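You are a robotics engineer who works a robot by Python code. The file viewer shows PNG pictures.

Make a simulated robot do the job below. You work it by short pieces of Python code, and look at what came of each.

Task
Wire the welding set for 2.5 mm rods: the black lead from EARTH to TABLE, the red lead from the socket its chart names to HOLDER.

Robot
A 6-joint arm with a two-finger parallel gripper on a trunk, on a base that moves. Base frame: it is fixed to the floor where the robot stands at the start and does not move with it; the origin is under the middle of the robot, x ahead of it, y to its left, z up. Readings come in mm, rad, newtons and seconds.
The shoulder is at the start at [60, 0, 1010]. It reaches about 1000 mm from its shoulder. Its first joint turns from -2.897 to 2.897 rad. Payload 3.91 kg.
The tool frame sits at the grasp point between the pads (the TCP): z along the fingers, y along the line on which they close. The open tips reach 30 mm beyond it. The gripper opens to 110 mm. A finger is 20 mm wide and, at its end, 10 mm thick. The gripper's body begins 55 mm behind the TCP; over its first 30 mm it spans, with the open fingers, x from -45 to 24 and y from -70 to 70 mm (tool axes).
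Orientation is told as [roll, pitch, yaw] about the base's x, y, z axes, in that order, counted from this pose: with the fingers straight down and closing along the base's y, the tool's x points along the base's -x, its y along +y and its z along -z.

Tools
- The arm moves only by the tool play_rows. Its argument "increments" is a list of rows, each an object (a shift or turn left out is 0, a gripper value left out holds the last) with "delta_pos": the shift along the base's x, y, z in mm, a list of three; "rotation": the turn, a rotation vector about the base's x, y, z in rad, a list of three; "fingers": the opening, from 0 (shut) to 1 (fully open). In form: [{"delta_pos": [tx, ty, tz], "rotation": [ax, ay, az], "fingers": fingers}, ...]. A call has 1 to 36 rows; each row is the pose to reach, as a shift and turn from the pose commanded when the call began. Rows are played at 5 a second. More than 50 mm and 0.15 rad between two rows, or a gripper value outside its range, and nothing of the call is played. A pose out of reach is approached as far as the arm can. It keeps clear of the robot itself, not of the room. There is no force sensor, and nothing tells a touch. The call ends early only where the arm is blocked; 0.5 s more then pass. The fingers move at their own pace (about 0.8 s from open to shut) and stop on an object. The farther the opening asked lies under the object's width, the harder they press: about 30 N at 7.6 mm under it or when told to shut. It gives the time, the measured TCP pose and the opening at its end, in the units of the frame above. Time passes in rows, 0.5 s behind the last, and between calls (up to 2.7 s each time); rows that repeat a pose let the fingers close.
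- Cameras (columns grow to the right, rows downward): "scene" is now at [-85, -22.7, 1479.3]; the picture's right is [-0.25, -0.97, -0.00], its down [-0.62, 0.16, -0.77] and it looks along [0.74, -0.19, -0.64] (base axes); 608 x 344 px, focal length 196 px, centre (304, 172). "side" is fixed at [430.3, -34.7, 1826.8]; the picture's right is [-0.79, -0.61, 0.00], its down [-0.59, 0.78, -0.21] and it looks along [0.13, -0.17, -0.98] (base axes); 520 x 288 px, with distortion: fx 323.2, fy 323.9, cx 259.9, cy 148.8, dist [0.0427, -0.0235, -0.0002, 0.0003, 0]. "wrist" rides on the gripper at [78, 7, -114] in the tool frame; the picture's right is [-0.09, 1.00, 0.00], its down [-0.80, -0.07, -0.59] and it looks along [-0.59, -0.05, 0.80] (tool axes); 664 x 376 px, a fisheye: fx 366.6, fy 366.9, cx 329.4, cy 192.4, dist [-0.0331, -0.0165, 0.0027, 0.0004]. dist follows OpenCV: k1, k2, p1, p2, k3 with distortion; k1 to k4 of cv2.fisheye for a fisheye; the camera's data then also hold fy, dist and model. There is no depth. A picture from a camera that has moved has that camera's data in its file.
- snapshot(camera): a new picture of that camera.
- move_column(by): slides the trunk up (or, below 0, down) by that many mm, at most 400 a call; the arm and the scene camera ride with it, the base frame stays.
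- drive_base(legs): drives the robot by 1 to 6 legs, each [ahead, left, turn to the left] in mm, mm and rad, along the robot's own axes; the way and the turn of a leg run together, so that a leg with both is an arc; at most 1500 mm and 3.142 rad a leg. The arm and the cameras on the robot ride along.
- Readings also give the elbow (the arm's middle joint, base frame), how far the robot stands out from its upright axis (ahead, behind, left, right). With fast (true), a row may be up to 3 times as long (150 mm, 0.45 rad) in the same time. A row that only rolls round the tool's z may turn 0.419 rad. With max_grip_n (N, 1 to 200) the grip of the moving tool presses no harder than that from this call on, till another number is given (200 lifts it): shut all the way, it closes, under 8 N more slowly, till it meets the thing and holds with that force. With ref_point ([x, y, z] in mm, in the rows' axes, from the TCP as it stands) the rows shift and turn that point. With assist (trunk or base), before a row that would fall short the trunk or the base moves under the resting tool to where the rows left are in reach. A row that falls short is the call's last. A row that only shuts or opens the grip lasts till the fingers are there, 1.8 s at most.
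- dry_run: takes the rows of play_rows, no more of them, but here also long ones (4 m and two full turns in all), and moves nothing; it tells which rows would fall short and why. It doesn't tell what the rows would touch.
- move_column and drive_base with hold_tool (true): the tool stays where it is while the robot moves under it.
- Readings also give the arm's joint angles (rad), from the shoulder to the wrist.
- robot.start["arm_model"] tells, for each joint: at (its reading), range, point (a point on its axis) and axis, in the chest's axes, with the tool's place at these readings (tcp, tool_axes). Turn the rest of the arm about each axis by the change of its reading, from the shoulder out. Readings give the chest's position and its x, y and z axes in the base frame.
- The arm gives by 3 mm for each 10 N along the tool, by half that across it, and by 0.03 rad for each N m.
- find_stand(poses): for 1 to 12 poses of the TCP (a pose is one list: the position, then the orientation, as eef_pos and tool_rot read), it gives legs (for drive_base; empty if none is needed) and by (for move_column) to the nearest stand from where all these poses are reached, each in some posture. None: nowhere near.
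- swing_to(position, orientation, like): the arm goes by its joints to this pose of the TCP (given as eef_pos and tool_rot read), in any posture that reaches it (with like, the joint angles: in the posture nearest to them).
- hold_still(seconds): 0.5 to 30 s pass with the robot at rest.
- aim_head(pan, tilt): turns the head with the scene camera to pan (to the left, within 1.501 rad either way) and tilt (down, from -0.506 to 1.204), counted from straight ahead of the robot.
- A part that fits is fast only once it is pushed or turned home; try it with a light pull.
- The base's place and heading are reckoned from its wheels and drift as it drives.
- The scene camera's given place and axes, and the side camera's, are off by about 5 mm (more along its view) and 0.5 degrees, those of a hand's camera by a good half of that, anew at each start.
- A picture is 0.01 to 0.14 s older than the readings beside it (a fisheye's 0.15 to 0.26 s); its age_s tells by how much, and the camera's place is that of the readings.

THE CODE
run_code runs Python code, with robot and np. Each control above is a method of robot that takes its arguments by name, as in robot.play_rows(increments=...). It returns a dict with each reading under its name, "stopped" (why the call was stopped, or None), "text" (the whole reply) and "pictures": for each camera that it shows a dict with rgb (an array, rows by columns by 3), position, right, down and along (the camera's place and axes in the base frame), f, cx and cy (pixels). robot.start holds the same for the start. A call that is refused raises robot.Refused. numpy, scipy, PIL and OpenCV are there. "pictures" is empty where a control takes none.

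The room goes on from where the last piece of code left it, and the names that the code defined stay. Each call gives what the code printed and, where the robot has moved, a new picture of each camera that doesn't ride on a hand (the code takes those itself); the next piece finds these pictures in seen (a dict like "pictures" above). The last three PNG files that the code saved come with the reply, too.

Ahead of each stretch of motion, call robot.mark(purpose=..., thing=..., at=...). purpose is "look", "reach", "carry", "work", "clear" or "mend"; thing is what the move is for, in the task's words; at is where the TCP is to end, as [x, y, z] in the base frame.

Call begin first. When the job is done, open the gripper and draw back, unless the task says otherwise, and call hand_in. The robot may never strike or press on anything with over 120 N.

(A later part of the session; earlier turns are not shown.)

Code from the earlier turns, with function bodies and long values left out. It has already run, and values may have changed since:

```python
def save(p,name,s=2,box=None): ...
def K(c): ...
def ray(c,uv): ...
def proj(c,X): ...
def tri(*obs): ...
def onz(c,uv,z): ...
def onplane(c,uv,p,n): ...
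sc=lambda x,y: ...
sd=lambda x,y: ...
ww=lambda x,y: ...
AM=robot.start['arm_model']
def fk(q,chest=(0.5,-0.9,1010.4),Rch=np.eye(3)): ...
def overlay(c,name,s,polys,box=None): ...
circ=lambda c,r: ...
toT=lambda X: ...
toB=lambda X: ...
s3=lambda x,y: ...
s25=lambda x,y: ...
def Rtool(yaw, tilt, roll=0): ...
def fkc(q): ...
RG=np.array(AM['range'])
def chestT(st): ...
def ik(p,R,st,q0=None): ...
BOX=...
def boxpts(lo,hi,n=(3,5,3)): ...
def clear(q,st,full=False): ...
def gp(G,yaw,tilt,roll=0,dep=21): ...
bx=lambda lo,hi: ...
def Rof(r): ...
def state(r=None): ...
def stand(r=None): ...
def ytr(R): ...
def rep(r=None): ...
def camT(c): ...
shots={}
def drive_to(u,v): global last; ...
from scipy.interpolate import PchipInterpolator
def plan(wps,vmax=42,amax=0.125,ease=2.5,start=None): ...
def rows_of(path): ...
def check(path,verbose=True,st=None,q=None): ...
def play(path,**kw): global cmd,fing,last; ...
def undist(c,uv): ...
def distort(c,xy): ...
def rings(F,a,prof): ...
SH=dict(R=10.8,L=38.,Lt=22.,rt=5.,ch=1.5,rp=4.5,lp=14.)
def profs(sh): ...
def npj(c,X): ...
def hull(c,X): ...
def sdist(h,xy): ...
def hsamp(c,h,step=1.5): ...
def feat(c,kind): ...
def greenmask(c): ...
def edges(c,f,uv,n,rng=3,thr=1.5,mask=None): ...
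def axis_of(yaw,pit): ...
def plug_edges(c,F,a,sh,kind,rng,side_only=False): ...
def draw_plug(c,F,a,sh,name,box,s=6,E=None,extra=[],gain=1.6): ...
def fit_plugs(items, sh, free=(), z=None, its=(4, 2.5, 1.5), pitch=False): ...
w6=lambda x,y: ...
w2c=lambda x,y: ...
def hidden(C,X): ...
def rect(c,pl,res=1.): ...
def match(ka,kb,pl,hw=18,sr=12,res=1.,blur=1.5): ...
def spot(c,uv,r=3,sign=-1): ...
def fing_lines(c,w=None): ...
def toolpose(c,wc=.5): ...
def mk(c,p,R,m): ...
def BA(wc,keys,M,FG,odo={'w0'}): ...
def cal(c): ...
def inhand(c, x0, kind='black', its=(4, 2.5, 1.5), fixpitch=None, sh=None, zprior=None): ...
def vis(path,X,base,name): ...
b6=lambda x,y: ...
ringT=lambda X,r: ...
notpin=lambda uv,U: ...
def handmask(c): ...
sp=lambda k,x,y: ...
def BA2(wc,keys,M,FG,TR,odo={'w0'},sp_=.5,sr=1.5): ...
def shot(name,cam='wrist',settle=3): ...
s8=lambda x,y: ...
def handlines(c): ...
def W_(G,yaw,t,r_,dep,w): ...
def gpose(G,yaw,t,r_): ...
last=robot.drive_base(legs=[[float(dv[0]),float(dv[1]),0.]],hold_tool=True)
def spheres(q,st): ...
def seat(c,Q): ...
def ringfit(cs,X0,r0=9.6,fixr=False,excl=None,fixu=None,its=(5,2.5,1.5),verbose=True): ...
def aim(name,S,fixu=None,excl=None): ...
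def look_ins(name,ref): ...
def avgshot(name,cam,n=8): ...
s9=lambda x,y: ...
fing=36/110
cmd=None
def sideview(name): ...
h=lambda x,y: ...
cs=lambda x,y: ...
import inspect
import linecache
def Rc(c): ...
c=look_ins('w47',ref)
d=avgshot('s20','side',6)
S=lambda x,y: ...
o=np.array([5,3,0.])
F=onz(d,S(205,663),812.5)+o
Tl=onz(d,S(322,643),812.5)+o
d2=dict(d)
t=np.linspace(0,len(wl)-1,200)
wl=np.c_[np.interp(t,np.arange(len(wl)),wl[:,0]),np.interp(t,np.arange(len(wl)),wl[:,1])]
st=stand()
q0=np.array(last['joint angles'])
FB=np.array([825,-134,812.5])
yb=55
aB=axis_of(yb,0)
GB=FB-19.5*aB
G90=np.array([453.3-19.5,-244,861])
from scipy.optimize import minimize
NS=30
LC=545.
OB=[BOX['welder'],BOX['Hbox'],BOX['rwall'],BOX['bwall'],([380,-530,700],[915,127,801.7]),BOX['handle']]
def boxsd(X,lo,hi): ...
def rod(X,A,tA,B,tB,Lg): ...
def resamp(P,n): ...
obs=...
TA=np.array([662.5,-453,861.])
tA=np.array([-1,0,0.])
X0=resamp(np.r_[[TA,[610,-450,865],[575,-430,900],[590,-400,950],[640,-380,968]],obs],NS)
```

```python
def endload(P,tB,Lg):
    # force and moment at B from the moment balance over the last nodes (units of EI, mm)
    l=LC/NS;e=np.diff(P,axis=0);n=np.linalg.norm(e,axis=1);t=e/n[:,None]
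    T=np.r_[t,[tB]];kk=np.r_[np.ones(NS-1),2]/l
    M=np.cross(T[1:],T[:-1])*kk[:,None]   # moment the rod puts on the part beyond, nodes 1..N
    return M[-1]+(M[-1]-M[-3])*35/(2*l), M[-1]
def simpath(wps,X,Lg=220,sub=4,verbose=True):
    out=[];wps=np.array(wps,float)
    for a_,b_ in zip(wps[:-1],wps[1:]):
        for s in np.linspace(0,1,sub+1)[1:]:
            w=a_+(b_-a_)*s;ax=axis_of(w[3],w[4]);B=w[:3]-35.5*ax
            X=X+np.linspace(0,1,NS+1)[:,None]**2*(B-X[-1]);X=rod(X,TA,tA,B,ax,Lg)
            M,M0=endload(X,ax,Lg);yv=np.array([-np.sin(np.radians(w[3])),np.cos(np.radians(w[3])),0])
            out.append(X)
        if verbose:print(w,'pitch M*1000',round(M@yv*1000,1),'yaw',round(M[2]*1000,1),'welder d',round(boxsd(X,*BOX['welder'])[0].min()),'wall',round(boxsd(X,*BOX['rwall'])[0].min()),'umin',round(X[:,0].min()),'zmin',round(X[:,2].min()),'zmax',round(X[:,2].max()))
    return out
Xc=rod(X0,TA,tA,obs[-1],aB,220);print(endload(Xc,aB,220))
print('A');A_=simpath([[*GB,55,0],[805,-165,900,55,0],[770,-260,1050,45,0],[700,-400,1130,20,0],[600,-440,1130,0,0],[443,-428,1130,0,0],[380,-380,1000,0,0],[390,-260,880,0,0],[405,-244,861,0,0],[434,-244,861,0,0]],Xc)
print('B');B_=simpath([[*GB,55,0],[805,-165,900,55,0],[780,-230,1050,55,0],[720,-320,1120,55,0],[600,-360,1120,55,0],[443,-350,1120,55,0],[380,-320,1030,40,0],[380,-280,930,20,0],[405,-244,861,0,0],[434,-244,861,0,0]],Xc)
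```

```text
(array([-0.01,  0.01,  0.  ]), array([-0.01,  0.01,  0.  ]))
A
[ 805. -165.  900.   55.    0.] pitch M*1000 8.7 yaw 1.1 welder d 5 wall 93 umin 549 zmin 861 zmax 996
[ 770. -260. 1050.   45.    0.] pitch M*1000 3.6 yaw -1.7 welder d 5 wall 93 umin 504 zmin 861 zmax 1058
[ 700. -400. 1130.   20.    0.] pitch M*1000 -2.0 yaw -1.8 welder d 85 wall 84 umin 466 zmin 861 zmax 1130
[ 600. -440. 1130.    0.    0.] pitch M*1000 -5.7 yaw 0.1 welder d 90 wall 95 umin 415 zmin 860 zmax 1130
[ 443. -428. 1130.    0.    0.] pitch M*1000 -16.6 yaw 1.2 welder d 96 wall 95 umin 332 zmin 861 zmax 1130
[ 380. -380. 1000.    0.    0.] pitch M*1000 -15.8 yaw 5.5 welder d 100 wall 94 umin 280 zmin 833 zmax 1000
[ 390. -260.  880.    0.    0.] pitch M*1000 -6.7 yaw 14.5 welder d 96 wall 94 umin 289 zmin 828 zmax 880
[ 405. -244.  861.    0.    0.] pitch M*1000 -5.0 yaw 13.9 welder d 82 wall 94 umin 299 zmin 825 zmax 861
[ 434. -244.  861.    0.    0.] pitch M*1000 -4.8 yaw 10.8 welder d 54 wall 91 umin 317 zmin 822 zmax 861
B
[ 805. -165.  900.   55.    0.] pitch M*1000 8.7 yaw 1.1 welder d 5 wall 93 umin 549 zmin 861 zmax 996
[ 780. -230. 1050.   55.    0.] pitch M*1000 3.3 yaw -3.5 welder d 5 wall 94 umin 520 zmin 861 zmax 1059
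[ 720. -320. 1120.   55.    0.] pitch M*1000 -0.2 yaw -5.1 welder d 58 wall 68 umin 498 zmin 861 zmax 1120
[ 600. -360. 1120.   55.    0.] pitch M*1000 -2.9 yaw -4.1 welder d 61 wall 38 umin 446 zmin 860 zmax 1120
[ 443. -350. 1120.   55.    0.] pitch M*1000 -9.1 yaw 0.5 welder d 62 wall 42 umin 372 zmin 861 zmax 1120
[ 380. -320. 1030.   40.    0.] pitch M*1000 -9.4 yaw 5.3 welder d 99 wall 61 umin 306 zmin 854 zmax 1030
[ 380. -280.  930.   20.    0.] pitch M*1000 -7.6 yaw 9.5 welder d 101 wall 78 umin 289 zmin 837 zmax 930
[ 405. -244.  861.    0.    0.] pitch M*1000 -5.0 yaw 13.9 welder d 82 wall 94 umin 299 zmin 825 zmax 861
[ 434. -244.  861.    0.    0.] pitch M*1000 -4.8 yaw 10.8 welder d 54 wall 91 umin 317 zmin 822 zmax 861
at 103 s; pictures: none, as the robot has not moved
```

```python
print(last['text']);print(robot.start['chest position'])
p1=cmd[0].copy();Rk=cmd[1].copy();off=cmd[0]-c['tool'][0];print(off)
G1=p1+np.array([1.8,0,0])+Rk[:,2]*22.5;print(G1)
pre=[(p1+np.array([1.8,0,0]),Rk,36/110)]
hovB=gp(GB,yb,21,0,22.4);hov=(hovB[0]-hovB[1][:,2]*45,hovB[1])
wps=[(*gpose(G1+[-5,0,40],0,9.3,-1.5),36/110),(*gpose([682,-450,980],0,9,-1),36/110),(*gpose([690,-425,1050],10,8,0),36/110),(*gpose([745,-300,1060],35,12,0),40/110),(*gpose([785,-195,950],52,19,0),44/110),(*hov,44/110)]
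f0=fing;fing=36/110
path=plan(wps,vmax=46,start=pre[0][:2]);fing=f0
print(check(pre+path))
def handdist(path,X):
    Xh=np.r_[boxpts([-26,-58,-112],[26,58,-55],(4,9,4)),boxpts([-10,-28,-55],[10,28,30],(2,4,6)),boxpts([40,-20,-140],[100,30,-95],(4,4,4))]
    for i,(p,R,f) in enumerate(path):
        D=np.linalg.norm((Xh@R.T+p)[:,None]-X[None],axis=2);print(i,round(D.min()),end='; ')
handdist(pre+path,X0);print();handdist(pre+path,Xc)
```

```text
time: 103.4
eef_pos: [612.0, -562.5, 883.4]
tool_rot: [0.03, -0.162, -0.166]
width: 20.5
joint angles: [0.716, 1.023, 0.0, 1.337, 0.18, 0.663, -0.686]
elbow: [461.6, -376.1, 1384.8]
joints allow a turn about the tool's z of: [3.665, -2.269]
trunk travel left (down, up): [-534.0, 6.0]
robot x, y, heading: [140.9, -154.0, 0.003]
stands out: [542.0, 280.0, 280.0, 470.0]
chest position: [144.8, -153.5, 1118.7]
chest axes: [[1.0, 0.0002, -0.001], [-0.0002, 1.0, 0.0017], [0.001, -0.0017, 1.0]]
head pan, tilt: [-0.257, 0.693]
[0.5, -0.9, 1010.4]
[-1.58  0.72  1.02]
[ 700.93 -452.03  861.48]
Traceback (most recent call last):
  File "code99", line 9, in <module>
    print(check(pre+path))
          ~~~~~^^^^^^^^^^
  File "code9", line 25, in check
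    q,e=ik(p,R,st,q);c=clear(q,st);worst.append(c)
        ~~^^^^^^^^^^
  File "code6", line 24, in ik
    pts,axs,t,Rt=fkc(q);e=np.r_[p-t,200*Rot.from_matrix(R@Rt.T).as_rotvec()]
                                        ~~~~~~~~~~~~~~~^^^^^^^^
ValueError: Expected `matrix` to have shape (3, 3) or (N, 3, 3), got (3,)
at 103 s; pictures: none, as the robot has not moved
```

```python
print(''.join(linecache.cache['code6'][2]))
import dis
def gl(f,seen=None):
    seen=seen if seen is not None else set()
    def walk(co):
        for i in dis.get_instructions(co):
            if i.opname=='LOAD_GLOBAL' and i.argval in globals():
                v=globals()[i.argval]
                if i.argval not in seen:
                    seen.add(i.argval)
                    if inspect.isfunction(v) and v.__code__.co_filename.startswith('code'):walk(v.__code__)
        for k in co.co_consts:
            if inspect.iscode(k):walk(k)
    walk(f.__code__);return seen
s_=set()
for f_ in (check,plan,play,aim,look_ins,inhand,fit_plugs,seat,vis,W_,gpose,drive_to,sideview,tri,onz,ww,draw_plug):gl(f_,s_)
print(sorted(k for k in s_ if not inspect.isfunction(globals()[k])))
```

```text
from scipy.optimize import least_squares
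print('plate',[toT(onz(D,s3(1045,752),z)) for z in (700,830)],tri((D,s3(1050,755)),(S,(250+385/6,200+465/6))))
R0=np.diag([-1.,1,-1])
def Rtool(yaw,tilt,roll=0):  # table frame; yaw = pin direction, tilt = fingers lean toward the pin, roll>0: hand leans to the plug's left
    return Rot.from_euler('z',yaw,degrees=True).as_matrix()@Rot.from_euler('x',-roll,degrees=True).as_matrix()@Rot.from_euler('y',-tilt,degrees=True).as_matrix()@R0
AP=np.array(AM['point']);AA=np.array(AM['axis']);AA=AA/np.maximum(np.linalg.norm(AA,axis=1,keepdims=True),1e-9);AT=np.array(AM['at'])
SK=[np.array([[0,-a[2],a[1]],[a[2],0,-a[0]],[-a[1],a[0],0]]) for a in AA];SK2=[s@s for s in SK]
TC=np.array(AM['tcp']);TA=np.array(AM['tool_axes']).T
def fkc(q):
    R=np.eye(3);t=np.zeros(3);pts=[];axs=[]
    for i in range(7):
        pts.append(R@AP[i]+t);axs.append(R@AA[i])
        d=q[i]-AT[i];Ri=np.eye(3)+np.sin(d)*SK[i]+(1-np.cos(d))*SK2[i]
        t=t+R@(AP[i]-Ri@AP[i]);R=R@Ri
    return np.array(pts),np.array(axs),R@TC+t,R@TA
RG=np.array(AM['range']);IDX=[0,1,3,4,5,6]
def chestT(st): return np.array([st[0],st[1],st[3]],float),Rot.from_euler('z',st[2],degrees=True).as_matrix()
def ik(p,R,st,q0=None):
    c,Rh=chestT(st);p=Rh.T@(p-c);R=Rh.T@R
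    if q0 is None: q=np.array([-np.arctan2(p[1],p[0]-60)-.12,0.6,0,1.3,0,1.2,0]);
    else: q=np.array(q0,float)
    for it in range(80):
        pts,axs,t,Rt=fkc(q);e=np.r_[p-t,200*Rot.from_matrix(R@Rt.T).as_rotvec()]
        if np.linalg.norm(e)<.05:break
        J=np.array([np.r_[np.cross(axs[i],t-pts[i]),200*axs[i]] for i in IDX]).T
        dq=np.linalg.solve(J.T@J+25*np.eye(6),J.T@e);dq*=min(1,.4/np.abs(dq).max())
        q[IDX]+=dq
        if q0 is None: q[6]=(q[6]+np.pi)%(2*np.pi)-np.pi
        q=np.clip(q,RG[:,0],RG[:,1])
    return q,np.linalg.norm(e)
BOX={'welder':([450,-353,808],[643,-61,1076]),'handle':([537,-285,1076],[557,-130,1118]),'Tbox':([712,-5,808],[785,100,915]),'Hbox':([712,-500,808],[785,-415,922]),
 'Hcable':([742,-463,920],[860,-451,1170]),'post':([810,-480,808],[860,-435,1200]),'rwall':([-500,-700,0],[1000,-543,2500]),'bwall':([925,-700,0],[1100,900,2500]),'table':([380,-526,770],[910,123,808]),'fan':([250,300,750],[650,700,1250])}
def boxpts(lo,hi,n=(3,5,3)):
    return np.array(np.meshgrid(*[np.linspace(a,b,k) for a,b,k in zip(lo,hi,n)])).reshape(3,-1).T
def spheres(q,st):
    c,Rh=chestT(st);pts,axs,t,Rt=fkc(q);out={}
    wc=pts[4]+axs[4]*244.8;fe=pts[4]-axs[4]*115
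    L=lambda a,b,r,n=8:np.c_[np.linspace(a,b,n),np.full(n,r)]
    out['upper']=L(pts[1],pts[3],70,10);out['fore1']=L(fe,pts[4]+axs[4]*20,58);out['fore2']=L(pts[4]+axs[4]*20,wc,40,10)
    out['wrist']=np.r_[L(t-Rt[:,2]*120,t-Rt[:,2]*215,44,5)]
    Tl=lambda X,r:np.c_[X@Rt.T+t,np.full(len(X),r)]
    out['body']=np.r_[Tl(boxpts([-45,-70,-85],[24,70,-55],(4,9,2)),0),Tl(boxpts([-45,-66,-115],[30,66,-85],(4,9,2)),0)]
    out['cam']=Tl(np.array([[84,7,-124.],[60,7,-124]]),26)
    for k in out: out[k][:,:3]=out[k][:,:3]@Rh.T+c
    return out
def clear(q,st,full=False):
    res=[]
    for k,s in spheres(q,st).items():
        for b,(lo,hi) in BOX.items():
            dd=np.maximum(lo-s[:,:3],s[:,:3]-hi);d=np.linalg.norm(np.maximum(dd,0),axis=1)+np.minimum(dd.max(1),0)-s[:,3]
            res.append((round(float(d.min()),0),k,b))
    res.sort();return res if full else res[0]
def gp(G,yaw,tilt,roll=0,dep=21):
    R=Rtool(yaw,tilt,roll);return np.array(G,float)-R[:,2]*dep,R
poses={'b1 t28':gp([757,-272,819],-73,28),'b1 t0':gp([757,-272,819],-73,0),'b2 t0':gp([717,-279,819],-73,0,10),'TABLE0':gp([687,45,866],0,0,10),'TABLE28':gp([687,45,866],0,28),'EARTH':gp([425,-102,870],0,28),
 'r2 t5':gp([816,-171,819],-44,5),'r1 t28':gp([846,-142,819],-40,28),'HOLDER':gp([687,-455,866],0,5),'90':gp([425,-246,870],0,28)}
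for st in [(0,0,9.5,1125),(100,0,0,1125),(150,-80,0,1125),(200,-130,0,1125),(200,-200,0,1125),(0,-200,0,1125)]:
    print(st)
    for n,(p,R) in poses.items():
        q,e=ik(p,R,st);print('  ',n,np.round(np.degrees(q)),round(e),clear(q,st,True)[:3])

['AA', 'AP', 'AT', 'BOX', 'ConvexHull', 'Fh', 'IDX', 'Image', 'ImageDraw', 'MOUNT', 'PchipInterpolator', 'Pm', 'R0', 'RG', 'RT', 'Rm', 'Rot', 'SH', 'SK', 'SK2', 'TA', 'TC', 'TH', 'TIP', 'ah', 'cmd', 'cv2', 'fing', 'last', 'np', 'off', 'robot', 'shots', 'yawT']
at 103 s; pictures: none, as the robot has not moved
```

```python
TAIL_A=TA.copy();TA=np.array(AM['tool_axes']).T
def simpath(wps,X,Lg=220,sub=4,verbose=True):
    out=[];wps=np.array(wps,float)
    for a_,b_ in zip(wps[:-1],wps[1:]):
        for s in np.linspace(0,1,sub+1)[1:]:
            w=a_+(b_-a_)*s;ax=axis_of(w[3],w[4]);B=w[:3]-35.5*ax
            X=X+np.linspace(0,1,NS+1)[:,None]**2*(B-X[-1]);X=rod(X,TAIL_A,tA,B,ax,Lg)
            M,M0=endload(X,ax,Lg);yv=np.array([-np.sin(np.radians(w[3])),np.cos(np.radians(w[3])),0])
            out.append(X)
        if verbose:print(w,'pitch M*1000',round(M@yv*1000,1),'yaw',round(M[2]*1000,1),'welder d',round(boxsd(X,*BOX['welder'])[0].min()),'wall',round(boxsd(X,*BOX['rwall'])[0].min()),'umin',round(X[:,0].min()),'zmin',round(X[:,2].min()),'zmax',round(X[:,2].max()))
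    return out
print(check(pre+path))
def handdist(path,X):
    Xh=np.r_[boxpts([-26,-58,-112],[26,58,-55],(4,9,4)),boxpts([-10,-28,-55],[10,28,30],(2,4,6)),boxpts([40,-20,-140],[100,30,-95],(4,4,4))]
    for i,(p,R,f) in enumerate(path):
        D=np.linalg.norm((Xh@R.T+p)[:,None]-X[None],axis=2);print(i,round(D.min()),end='; ')
handdist(pre+path,X0);print();handdist(pre+path,Xc)
```

```text
0 [ 697.3  -452.63  883.68] [ 0.2  9.3 -1.5] 36 [ 41.  59.   0.  77.  10.  38. -39.] 0 (20.0, 'fore2', 'Hcable')
1 [ 696.34 -452.63  892.31] [ 0.14  9.3  -1.5 ] 36 [ 41.  58.   0.  77.  10.  39. -39.] 0 (21.0, 'fore2', 'Hcable')
2 [ 693.08 -452.62  918.15] [ 0.01  9.3  -1.5 ] 36 [ 41.  55.   0.  78.   9.  41. -38.] 0 (25.0, 'fore2', 'Hcable')
3 [ 684.55 -452.09  960.7 ] [-0.    9.22 -1.36] 36 [ 41.  50.   0.  79.   9.  44. -38.] 0 (34.0, 'fore2', 'Hcable')
4 [ 678.48 -450.31 1003.54] [ 0.01  8.99 -0.99] 36 [ 41.  45.   0.  79.   7.  49. -36.] 0 (38.0, 'body', 'rwall')
5 [ 681.3  -441.34 1045.8 ] [ 3.79  8.47 -0.38] 36 [ 40.  41.   0.  78.   6.  54. -38.] 0 (40.0, 'body', 'Hcable')
6 [ 687.45 -424.08 1072.68] [10.46  8.   -0.01] 36 [ 38.  39.   0.  77.   6.  58. -42.] 0 (31.0, 'body', 'Hcable')
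7 [ 698.9  -396.99 1077.25] [17.2   8.46 -0.11] 37 [ 36.  38.   0.  78.   7.  58. -47.] 0 (25.0, 'body', 'Hcable')
8 [ 714.02 -363.78 1080.08] [23.88  9.53 -0.16] 38 [ 32.  37.   0.  78.   8.  58. -51.] 0 (25.0, 'body', 'Hcable')
9 [ 730.37 -327.77 1081.65] [30.49 10.93 -0.1 ] 39 [ 29.  37.   0.  78.  10.  58. -54.] 0 (49.0, 'body', 'Hcable')
10 [ 745.66 -291.36 1079.98] [37.05 12.56  0.03] 40 [ 25.  37.   0.  78.  12.  58. -58.] 0 (62.0, 'body', 'welder')
11 [ 757.87 -258.16 1056.28] [42.98 14.7  -0.  ] 42 [ 22.  39.   0.  79.  15.  54. -64.] 0 (47.0, 'body', 'welder')
12 [ 767.47 -231.57 1023.39] [47.52 16.69 -0.03] 43 [ 20.  42.   0.  80.  18.  51. -69.] 0 (29.0, 'cam', 'welder')
13 [ 776.43 -209.19  987.31] [50.95 18.41 -0.01] 44 [ 19.  46.   0.  80.  22.  47. -74.] 0 (17.0, 'cam', 'welder')
14 [ 785.9  -190.77  949.18] [53.12 19.65  0.02] 44 [ 17.  51.   0.  79.  25.  44. -78.] 0 (28.0, 'cam', 'welder')
15 [ 794.18 -176.99  908.88] [54.57 20.55  0.05] 44 [ 16.  55.   0.  77.  28.  41. -82.] 0 (38.0, 'cam', 'welder')
16 [ 798.58 -171.22  883.87] [54.97 20.91  0.02] 44 [ 16.  58.   0.  76.  30.  39. -84.] 0 (42.0, 'cam', 'welder')
17 [ 799.96 -169.76  875.42] [55. 21. -0.] 44 [ 16.  59.   0.  76.  30.  38. -84.] 0 (44.0, 'cam', 'welder')
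(17.0, 'cam', 'welder')
0 20; 1 19; 2 19; 3 48; 4 46; 5 63; 6 80; 7 82; 8 83; 9 92; 10 110; 11 118; 12 120; 13 90; 14 70; 15 54; 16 41; 17 34; 
0 17; 1 21; 2 37; 3 49; 4 70; 5 74; 6 85; 7 84; 8 90; 9 105; 10 121; 11 124; 12 120; 13 96; 14 72; 15 52; 16 39; 17 34;
at 103 s; pictures: none, as the robot has not moved
```

```python
wps=[(*gpose(G1+[-5,0,40],0,9.3,-1.5),36/110),(*gpose([684,-450,975],0,9,-1),36/110),(*gpose([688,-418,1048],0,8,0),36/110),(*gpose([735,-320,1062],18,10,0),38/110),(*gpose([792,-215,1020],45,15,0),42/110),(*gpose([803,-172,925],54,19,0),44/110),(*hov,44/110)]
f0=fing;fing=36/110
path=plan(wps,vmax=46,start=pre[0][:2]);fing=f0
m=check(pre+path);print(m)
handdist(pre+path,X0)
if m[0]>=19:
    robot.mark(purpose='clear',thing='red lead',at=[float(x) for x in toB(path[4][0])])
    play(pre+pre) if False else None
```

```text
0 [ 697.3  -452.63  883.68] [ 0.2  9.3 -1.5] 36 [ 41.  59.   0.  77.  10.  38. -39.] 0 (20.0, 'fore2', 'Hcable')
1 [ 696.31 -452.63  892.31] [ 0.14  9.3  -1.5 ] 36 [ 41.  58.   0.  77.  10.  39. -39.] 0 (21.0, 'fore2', 'Hcable')
2 [ 693.05 -452.62  918.16] [ 0.01  9.3  -1.5 ] 36 [ 41.  55.   0.  78.   9.  41. -38.] 0 (25.0, 'fore2', 'Hcable')
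3 [ 685.11 -452.01  960.83] [-0.    9.21 -1.33] 36 [ 41.  50.   0.  79.   9.  45. -37.] 0 (34.0, 'fore2', 'Hcable')
4 [ 680.52 -449.72 1003.82] [-0.    8.95 -0.93] 36 [ 41.  45.   0.  79.   7.  49. -36.] 0 (38.0, 'body', 'rwall')
5 [ 682.   -437.12 1045.2 ] [-0.    8.37 -0.35] 36 [ 40.  41.   0.  79.   6.  53. -33.] 0 (37.0, 'body', 'welder')
6 [ 687.75 -407.76 1073.69] [ 0.66  8.07 -0.01] 36 [ 36.  37.   0.  80.   5.  56. -30.] 0 (35.0, 'body', 'Hcable')
7 [ 704.69 -370.95 1080.56] [ 6.96  8.72 -0.07] 37 [ 32.  36.   0.  80.   5.  56. -32.] 0 (30.0, 'body', 'Hcable')
8 [ 721.09 -340.27 1083.5 ] [13.68  9.47 -0.05] 37 [ 29.  36.   0.  80.   6.  56. -36.] 0 (43.0, 'body', 'Hcable')
9 [ 736.84 -310.85 1083.75] [20.39 10.32  0.03] 38 [ 26.  36.   0.  79.   7.  56. -40.] 0 (66.0, 'body', 'Hcable')
10 [ 752.15 -284.7  1078.98] [27.08 11.31  0.01] 39 [ 23.  37.   0.  78.   9.  56. -45.] 0 (68.0, 'body', 'welder')
11 [ 766.78 -260.82 1069.78] [33.74 12.44 -0.04] 40 [ 21.  39.   0.  77.  11.  55. -51.] 0 (68.0, 'body', 'welder')
12 [ 780.13 -237.25 1055.89] [40.37 13.79 -0.05] 41 [ 19.  41.   0.  76.  13.  55. -57.] 0 (66.0, 'cam', 'welder')
13 [ 790.32 -211.27 1032.65] [46.82 15.59  0.02] 42 [ 17.  43.   0.  76.  16.  52. -63.] 0 (52.0, 'cam', 'welder')
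14 [ 795.58 -191.91  994.26] [51.23 17.28  0.01] 43 [ 16.  47.   0.  77.  20.  49. -70.] 0 (39.0, 'cam', 'welder')
15 [ 798.46 -179.24  952.87] [53.8  18.78  0.  ] 44 [ 15.  51.   0.  77.  23.  45. -75.] 0 (42.0, 'cam', 'welder')
16 [ 799.61 -172.14  910.06] [54.71 20.12 -0.  ] 44 [ 15.  56.   0.  77.  27.  41. -80.] 0 (44.0, 'cam', 'welder')
17 [ 799.94 -169.93  884.11] [54.97 20.79 -0.  ] 44 [ 16.  58.   0.  76.  30.  39. -83.] 0 (44.0, 'cam', 'welder')
18 [ 799.96 -169.76  875.42] [55. 21. -0.] 44 [ 16.  59.   0.  76.  30.  38. -84.] 0 (44.0, 'cam', 'welder')
(20.0, 'fore2', 'Hcable')
0 20; 1 19; 2 19; 3 48; 4 46; 5 60; 6 79; 7 83; 8 88; 9 98; 10 112; 11 126; 12 139; 13 140; 14 112; 15 86; 16 60; 17 42; 18 34;
at 103 s; pictures: none, as the robot has not moved
```

```python
robot.mark(purpose='clear',thing='red lead',at=[float(x) for x in toB(path[4][0])])
play(pre+path[:5])
c=shot('w48');save(np.clip(c['rgb']*1.6,0,255).astype(np.uint8),'a.png',2)
fing=36/110
path2=plan([(*gpose([688,-418,1048],0,8,0),36/110)]+wps[3:],vmax=46,ease=1.5)
m=check(path2,False);print(m,len(path2))
if not last['stopped'] and m[0]>=20:
    robot.mark(purpose='reach',thing='red lead',at=[float(x) for x in toB(hovB[0])])
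    play(path2)
    c=shot('w49');save(np.clip(c['rgb']*1.6,0,255).astype(np.uint8),'b.png',2)
```

```text
t 105.2 stop None tcpT [ 678.58 -435.66 1043.1 ] yaw/tilt/roll [ 0.25  8.42 -0.62] w 35.6 q [ 39.82  40.79   0.    79.3    6.02  52.88 -33.8 ] stand [ 167.8  -127.02    9.52 1118.6 ]
(30.0, 'body', 'Hcable') 13
t 108.3 stop None tcpT [ 800.08 -168.7   874.9 ] yaw/tilt/roll [54.99 21.08 -0.  ] w 43.7 q [ 15.58  59.42   0.    75.8   30.48  38.27 -84.28] stand [ 167.73 -126.63    9.52 1118.7 ]
at 108 s; pictures: scene, side, a.png, b.png
```

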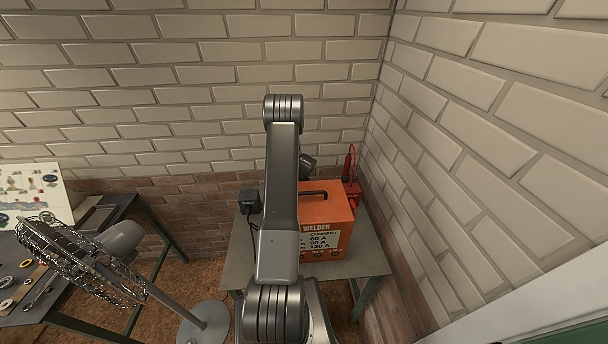

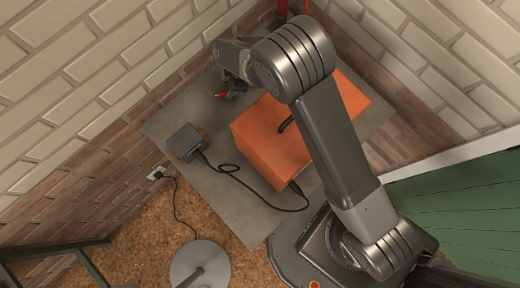

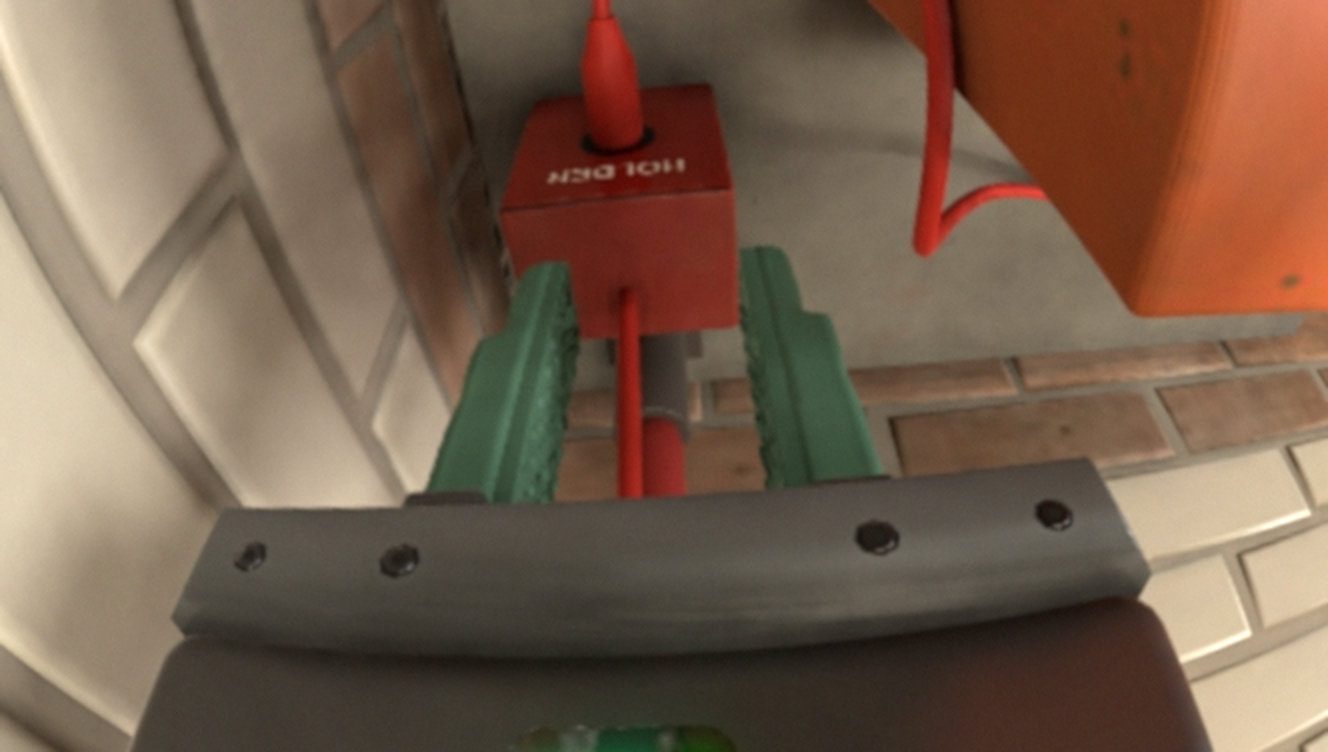

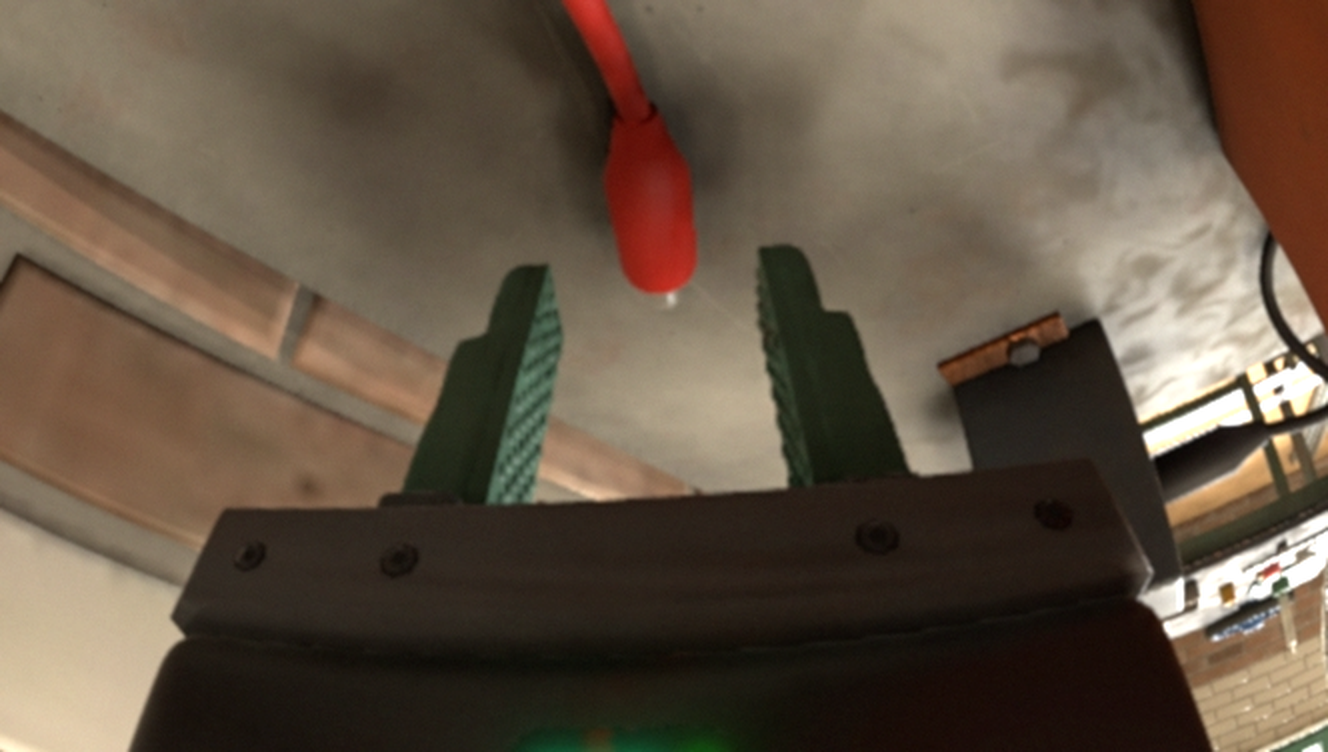

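```python
Q,_=fit_plugs([(FB,yb,'red',[c])],SH,(),z=812.5,its=(7,4,2.5,1.5))
Qp,_=fit_plugs([(Q[0][0],np.degrees(np.arctan2(Q[0][1][1],Q[0][1][0])),'red',[c])],SH,(),z=812.5,its=(2.5,1.5),pitch=True)
draw_plug(c,*Q[0],SH,'a.png',(280,30,380,170),7,gain=1.9)
draw_plug(c,*Qp[0],SH,'b.png',(280,30,380,170),7,gain=1.9)
print(cmd[0]-c['tool'][0])
```

```text
rms 0.41 144 {}
[ 824.3 -136.4  812.5] [56.11  0.  ]
rms 0.36 142 {}
[ 823.99 -136.83  812.5 ] [56.02 -2.05]
[-0.84 -0.43  1.7 ]
at 108 s; pictures: a.png, b.png
```

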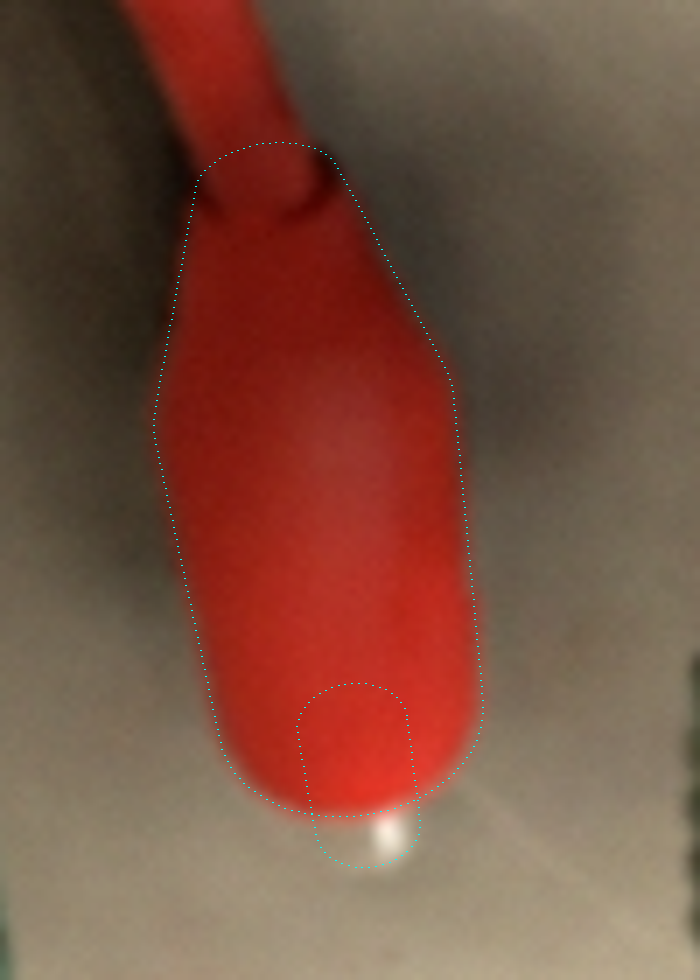

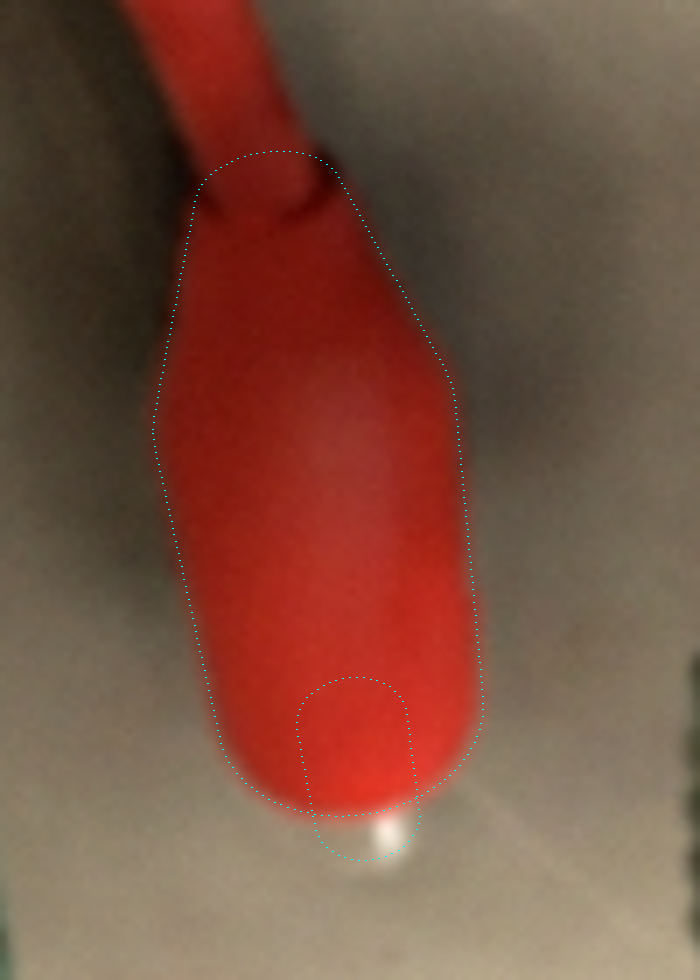

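```python
FB,aB=Q[0];yb=56.1;GB=FB-19.5*aB
off=cmd[0]-c['tool'][0];off[2]=1.0
path=plan([W_(GB,yb,21,0,22.3+22,38),W_(GB,yb,21,0,22.3,30)],vmax=16,ease=1.5)
print(len(path),check(path,False))
robot.mark(purpose='reach',thing='red lead',at=[float(x) for x in toB(path[-1][0])])
play(path)
c=shot('w50');Q2,_=fit_plugs([(FB,yb,'red',[c])],SH,(),z=812.5);seat(c,Q2[0]);print('lag',cmd[0]-c['tool'][0])
draw_plug(c,*Q2[0],SH,'b.png',(240,40,420,260),5,gain=1.9)
```

```text
5 (45.0, 'cam', 'welder')
t 110.4 stop None tcpT [ 807.15 -160.11  834.1 ] yaw/tilt/roll [56.29 21.08 -0.11] w 29.5 q [ 14.73  64.52   0.    73.22  32.31  36.33 -86.8 ] stand [ 167.81 -126.51    9.52 1118.7 ]
rms 0.39 158 {}
[ 824.99 -136.25  812.5 ] [56.1  0. ]
F tool [-19.39  -1.01  30.03] a [-0.93 -0.    0.36] g 20.779882754868108 dep 22.55649703345136
lag [-0.    0.08  0.77]
at 110 s; pictures: scene, side, b.png
```

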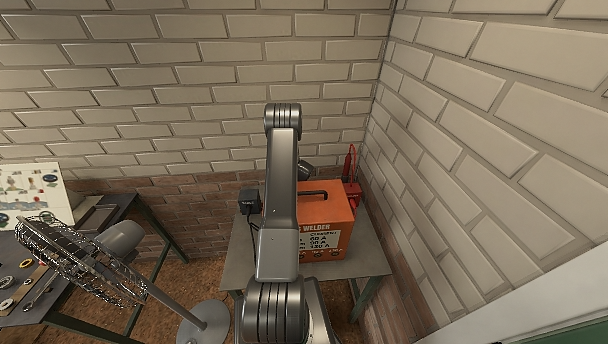

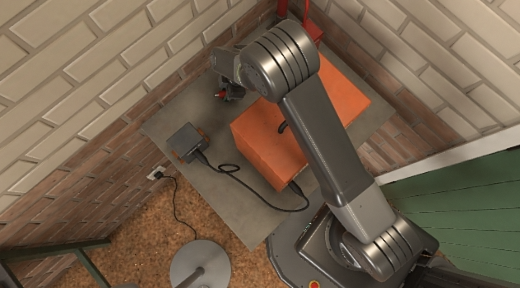

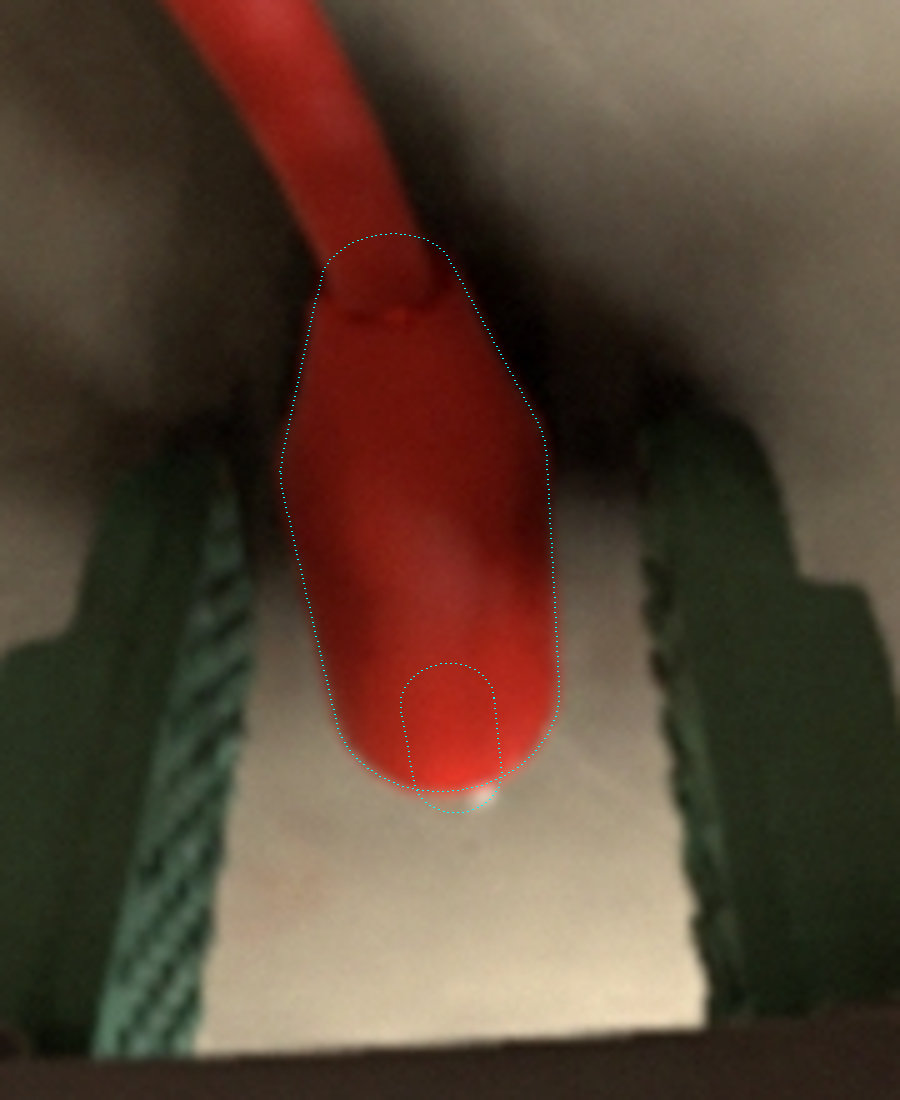

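```python
p,R=cmd
play([(p+aB*0.9-R[:,1]*0.8,R,0.),(p+aB*0.9-R[:,1]*0.8,R,0.),(p+aB*0.9-R[:,1]*0.8,R,0.)])
c=shot('w51');Q3,_=fit_plugs([(Q2[0][0],yb,'red',[c])],SH,(),z=812.5);seat(c,Q3[0]);print('lag',cmd[0]-c['tool'][0])
x,(Fh,ah),c0=inhand(shots['w51'],[-18.8,0,29.8,0,21],'red',fixpitch=21)
draw_plug(c0,Fh,ah,SH,'b.png',(240,40,420,260),5,gain=1.9)
inhand(shots['w51'],x,'red')
```

```text
t 111.1 stop None tcpT [ 809.61 -159.69  833.7 ] yaw/tilt/roll [56.29 21.08 -0.11] w 20.5 q [ 14.78  64.57   0.    72.82  32.2   36.5  -86.69] stand [ 167.63 -126.64    9.52 1118.7 ]
rms 0.49 150 {}
[ 825.12 -135.84  812.5 ] [56.36  0.  ]
F tool [-18.82   0.3   29.89] a [-0.93  0.    0.36] g 20.16559554691834 dep 22.633569365817454
lag [-0.35  0.19  0.7 ]
inhand [-18.97   0.29  30.13   0.09  21.  ] rms 0.49 154
inhand [-18.14   0.32  29.45  -0.05  22.65] rms 0.47 152
at 111 s; pictures: scene, side, b.png
```

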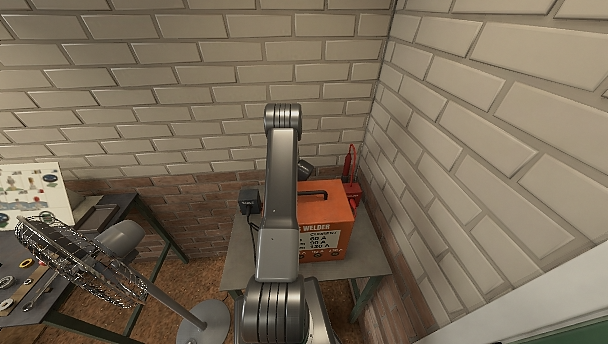

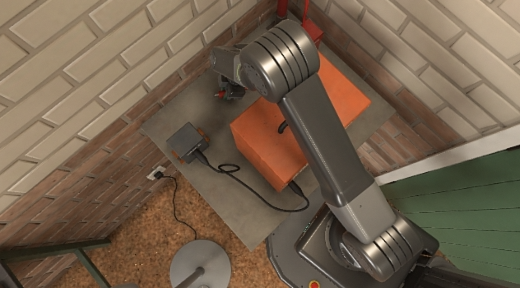

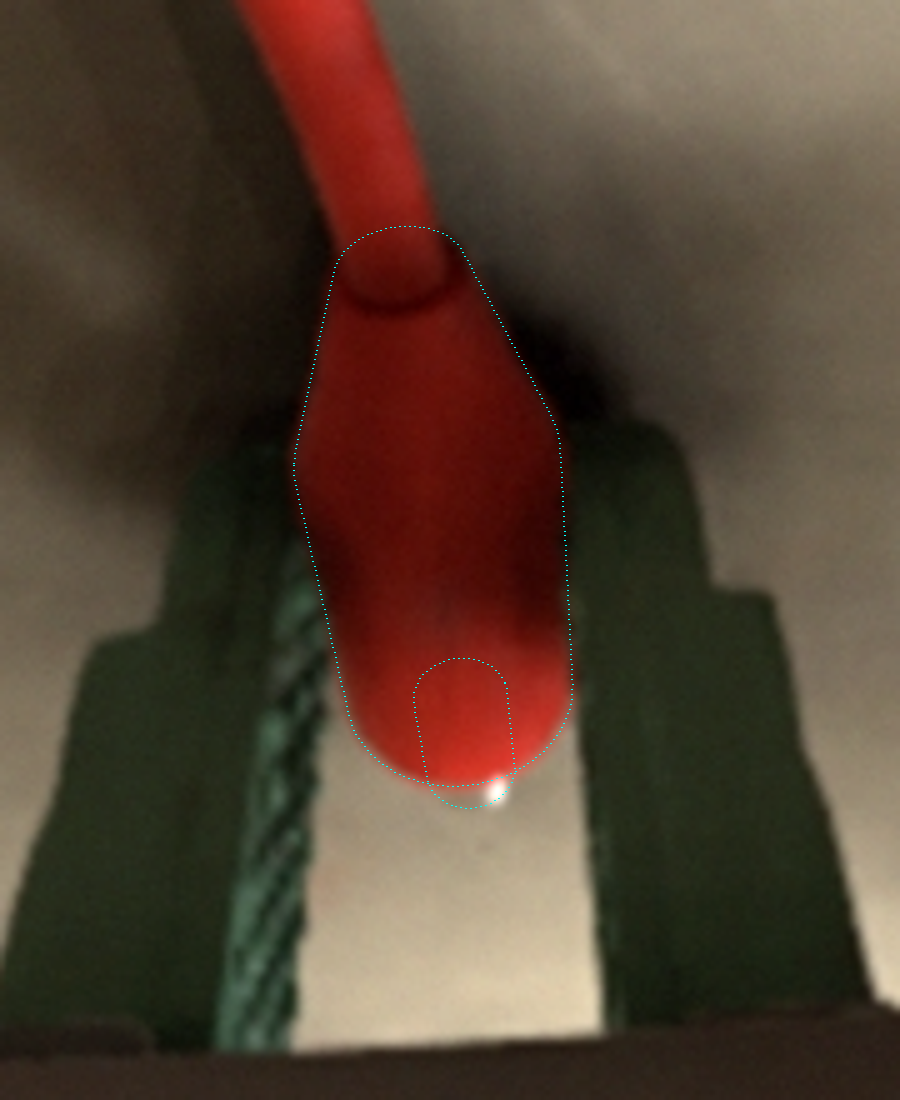

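```python
Fh=np.array([-18.9,0.3,30.0]);ah=np.array([-np.cos(np.radians(21)),0.001,np.sin(np.radians(21))]);TIP=Fh+14.4*ah
WP=[[810,-157,860,56],[800,-185,975,55],[768,-255,1082,52],[690,-335,1122,48],[548,-358,1122,45]]
path=plan([gpose(w[:3],w[3],21,0) for w in WP],vmax=40)
print(check(path))
R_=simpath([[*GB,56,0]]+[w+[0] for w in WP]+[[390,-350,1122,45,0],[390,-350,962,45,0],[385,-290,900,20,0],[395,-250,866,2,0],[403,-244,861,0,0]],Xc)
q=ik(*path[-1][:2],stand(),np.array(last['joint angles']))[0]
for s2 in [(167,-127,9.5,1119),(90,-123,9.5,1119),(10,-120,9.5,1119),(10,-120,9.5,1040),(10,-120,9.5,960)]:print(s2,clear(q,s2,True)[:3])
s2=(10,-120,9.5,960);g0=gpose([390,-350,962],45,21,0)
pth=plan([gpose([385,-290,900],20,21,0),gpose([395,-250,866],2,21,0),gpose([403,-244,861],0,21,0),gpose([433,-244,861],0,21,0)],start=g0);check(pth,True,s2,q)
```

```text
0 [ 808.68 -159.81  842.03] [56.09 21.   -0.  ] 0 [ 15.  64.   0.  73.  32.  37. -86.] 0 (54.0, 'cam', 'welder')
1 [ 806.81 -161.83  865.12] [56.05 21.   -0.  ] 0 [ 15.  61.   0.  74.  30.  38. -84.] 0 (52.0, 'cam', 'welder')
2 [ 803.74 -167.05  903.39] [55.9 21.  -0. ] 0 [ 15.  57.   0.  75.  29.  41. -82.] 0 (49.0, 'cam', 'welder')
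3 [ 800.97 -175.    941.21] [55.62 21.   -0.  ] 0 [ 16.  53.   0.  76.  27.  44. -80.] 0 (46.0, 'cam', 'welder')
4 [ 797.59 -185.54  978.35] [55.23 21.   -0.  ] 0 [ 17.  49.   0.  76.  25.  48. -79.] 0 (42.0, 'cam', 'welder')
5 [ 792.47 -199.11 1014.26] [54.71 21.   -0.  ] 0 [ 18.  45.   0.  76.  24.  52. -78.] 0 (42.0, 'cam', 'welder')
6 [ 785.31 -216.85 1047.94] [53.97 21.   -0.  ] 0 [ 20.  42.   0.  75.  23.  56. -77.] 0 (56.0, 'cam', 'welder')
7 [ 775.67 -238.09 1078.84] [53.05 21.   -0.  ] 0 [ 23.  39.   0.  75.  22.  59. -77.] 0 (69.0, 'body', 'welder')
8 [ 761.81 -263.35 1104.56] [51.91 21.   -0.  ] 0 [ 26.  37.   0.  74.  22.  63. -77.] 0 (82.0, 'body', 'welder')
9 [ 742.21 -291.52 1122.46] [50.65 21.   -0.  ] 0 [ 29.  35.   0.  74.  22.  65. -79.] 0 (71.0, 'body', 'Hcable')
10 [ 718.07 -318.67 1135.81] [49.37 21.    0.  ] 0 [ 33.  33.   0.  75.  22.  67. -80.] 0 (54.0, 'body', 'Hcable')
11 [ 687.01 -340.13 1142.96] [48.08 21.   -0.  ] 0 [ 37.  30.   0.  78.  22.  68. -83.] 0 (66.0, 'body', 'Hcable')
12 [ 649.81 -350.93 1143.01] [46.98 21.   -0.  ] 0 [ 40.  27.   0.  82.  22.  67. -85.] 0 (86.0, 'cam', 'rwall')
13 [ 611.79 -358.42 1143.01] [46.1 21.  -0. ] 0 [ 43.  24.   0.  86.  23.  67. -88.] 0 (80.0, 'cam', 'rwall')
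14 [ 573.28 -362.66 1143.01] [45.42 21.   -0.  ] 0 [ 47.  21.   0.  91.  23.  67. -91.] 0 (77.0, 'cam', 'rwall')
15 [ 550.05 -363.64 1143.01] [45.09 21.   -0.  ] 0 [ 49.  19.   0.  93.  23.  67. -93.] 0 (76.0, 'cam', 'rwall')
16 [ 542.3  -363.7  1143.01] [45. 21. -0.] 0 [ 50.  19.   0.  94.  23.  67. -94.] 0 (76.0, 'cam', 'rwall')
(42.0, 'cam', 'welder')
[ 810. -157.  860.   56.    0.] pitch M*1000 9.2 yaw 2.5 welder d 5 wall 95 umin 567 zmin 860 zmax 998
[ 800. -185.  975.   55.    0.] pitch M*1000 6.1 yaw -0.5 welder d 5 wall 93 umin 537 zmin 861 zmax 1019
[ 768. -255. 1082.   52.    0.] pitch M*1000 1.5 yaw -6.6 welder d 9 wall 95 umin 510 zmin 861 zmax 1082
[ 690. -335. 1122.   48.    0.] pitch M*1000 -0.9 yaw -4.4 welder d 52 wall 69 umin 478 zmin 861 zmax 1122
[ 548. -358. 1122.   45.    0.] pitch M*1000 -5.5 yaw -2.4 welder d 59 wall 54 umin 413 zmin 859 zmax 1122
[ 390. -350. 1122.   45.    0.] pitch M*1000 -13.7 yaw 6.0 welder d 101 wall 60 umin 328 zmin 861 zmax 1122
[ 390. -350.  962.   45.    0.] pitch M*1000 -6.5 yaw 1.9 welder d 90 wall 22 umin 315 zmin 823 zmax 962
[ 385. -290.  900.   20.    0.] pitch M*1000 -6.3 yaw 8.6 welder d 100 wall 66 umin 291 zmin 826 zmax 900
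[ 395. -250.  866.    2.    0.] pitch M*1000 -5.4 yaw 14.1 welder d 92 wall 93 umin 293 zmin 827 zmax 866
[ 403. -244.  861.    0.    0.] pitch M*1000 -5.1 yaw 14.1 welder d 84 wall 94 umin 298 zmin 825 zmax 861
(167, -127, 9.5, 1119) [(76.0, 'cam', 'rwall'), (85.0, 'wrist', 'rwall'), (97.0, 'body', 'rwall')]
(90, -123, 9.5, 1119) [(80.0, 'cam', 'rwall'), (89.0, 'wrist', 'rwall'), (101.0, 'body', 'rwall')]
(10, -120, 9.5, 1119) [(83.0, 'cam', 'rwall'), (92.0, 'wrist', 'rwall'), (104.0, 'body', 'rwall')]
(10, -120, 9.5, 1040) [(71.0, 'body', 'welder'), (83.0, 'cam', 'rwall'), (92.0, 'wrist', 'rwall')]
(10, -120, 9.5, 960) [(38.0, 'body', 'welder'), (63.0, 'wrist', 'welder'), (83.0, 'cam', 'rwall')]
0 [ 383.36 -352.25  979.29] [43.67 21.   -0.  ] 0 [ 49.  18.   0.  95.  23.  66. -93.] 0 (39.0, 'body', 'welder')
1 [ 381.06 -341.97  968.41] [39.7 21.  -0. ] 0 [ 48.  18.   0.  98.  23.  62. -89.] 0 (42.0, 'body', 'welder')
2 [ 378.67 -325.1   951.25] [33.07 21.   -0.  ] 0 [ 46.  17.   0. 103.  24.  55. -82.] 0 (42.0, 'body', 'welder')
3 [ 377.64 -308.55  935.3 ] [26.44 21.    0.  ] 0 [ 43.  16.   0. 107.  24.  49. -75.] 0 (45.0, 'body', 'welder')
4 [ 377.42 -292.29  920.6 ] [19.81 21.   -0.  ] 0 [ 40.  16.   0. 111.  24.  42. -66.] 0 (48.0, 'body', 'welder')
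5 [ 378.6  -277.18  908.05] [13.18 21.   -0.  ] 0 [ 36.  15.   0. 114.  23.  36. -56.] 0 (49.0, 'body', 'welder')
6 [ 382.44 -262.08  896.27] [ 6.55 21.   -0.  ] 0 [ 31.  16.   0. 117.  20.  29. -44.] 0 (47.0, 'body', 'welder')
7 [ 393.86 -244.16  882.13] [ 0.05 21.   -0.  ] 0 [ 25.  18.   0. 120.  14.  23. -28.] 0 (38.0, 'body', 'welder')
8 [ 417.16 -244.    882.01] [-0. 21. -0.] 0 [ 24.  20.   0. 117.  13.  23. -25.] 0 (15.0, 'body', 'welder')
9 [ 424.94 -244.    882.01] [-0. 21. -0.] 0 [ 23.  21.   0. 116.  12.  23. -24.] 0 (7.0, 'body', 'welder')
at 111 s; pictures: none, as the robot has not moved
```

```python
WP=[[810,-157,860,56],[800,-185,975,55],[768,-255,1080,54],[690,-332,1115,52],[552,-352,1115,51]]
path=plan([gpose(w[:3],w[3],21,0) for w in WP],vmax=38)
print(check(path,False),len(path))
robot.mark(purpose='carry',thing='red lead',at=[float(x) for x in toB(gpose([403,-244,861],0,21,0)[0])])
play(path)
c=shot('w52');x,(F_,a_),c0=inhand(shots['w52'],[*Fh,0,21],'red',fixpitch=21)
draw_plug(c0,Fh,ah,SH,'b.png',(240,40,420,260),4,gain=1.6);save(np.clip(c['rgb']*1.4,0,255).astype(np.uint8),'a.png',2)
```

```text
(40.0, 'cam', 'welder') 18
t 115.7 stop None tcpT [ 548.87 -357.8  1134.1 ] yaw/tilt/roll [51.03 21.08  0.16] w 20.5 q [ 48.3   20.23   0.    93.51  22.8   67.72 -98.78] stand [ 166.17 -126.99    9.52 1118.8 ]
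inhand [-20.45   0.16  32.01   0.16  21.  ] rms 0.6 120
at 116 s; pictures: scene, side, b.png, a.png
```

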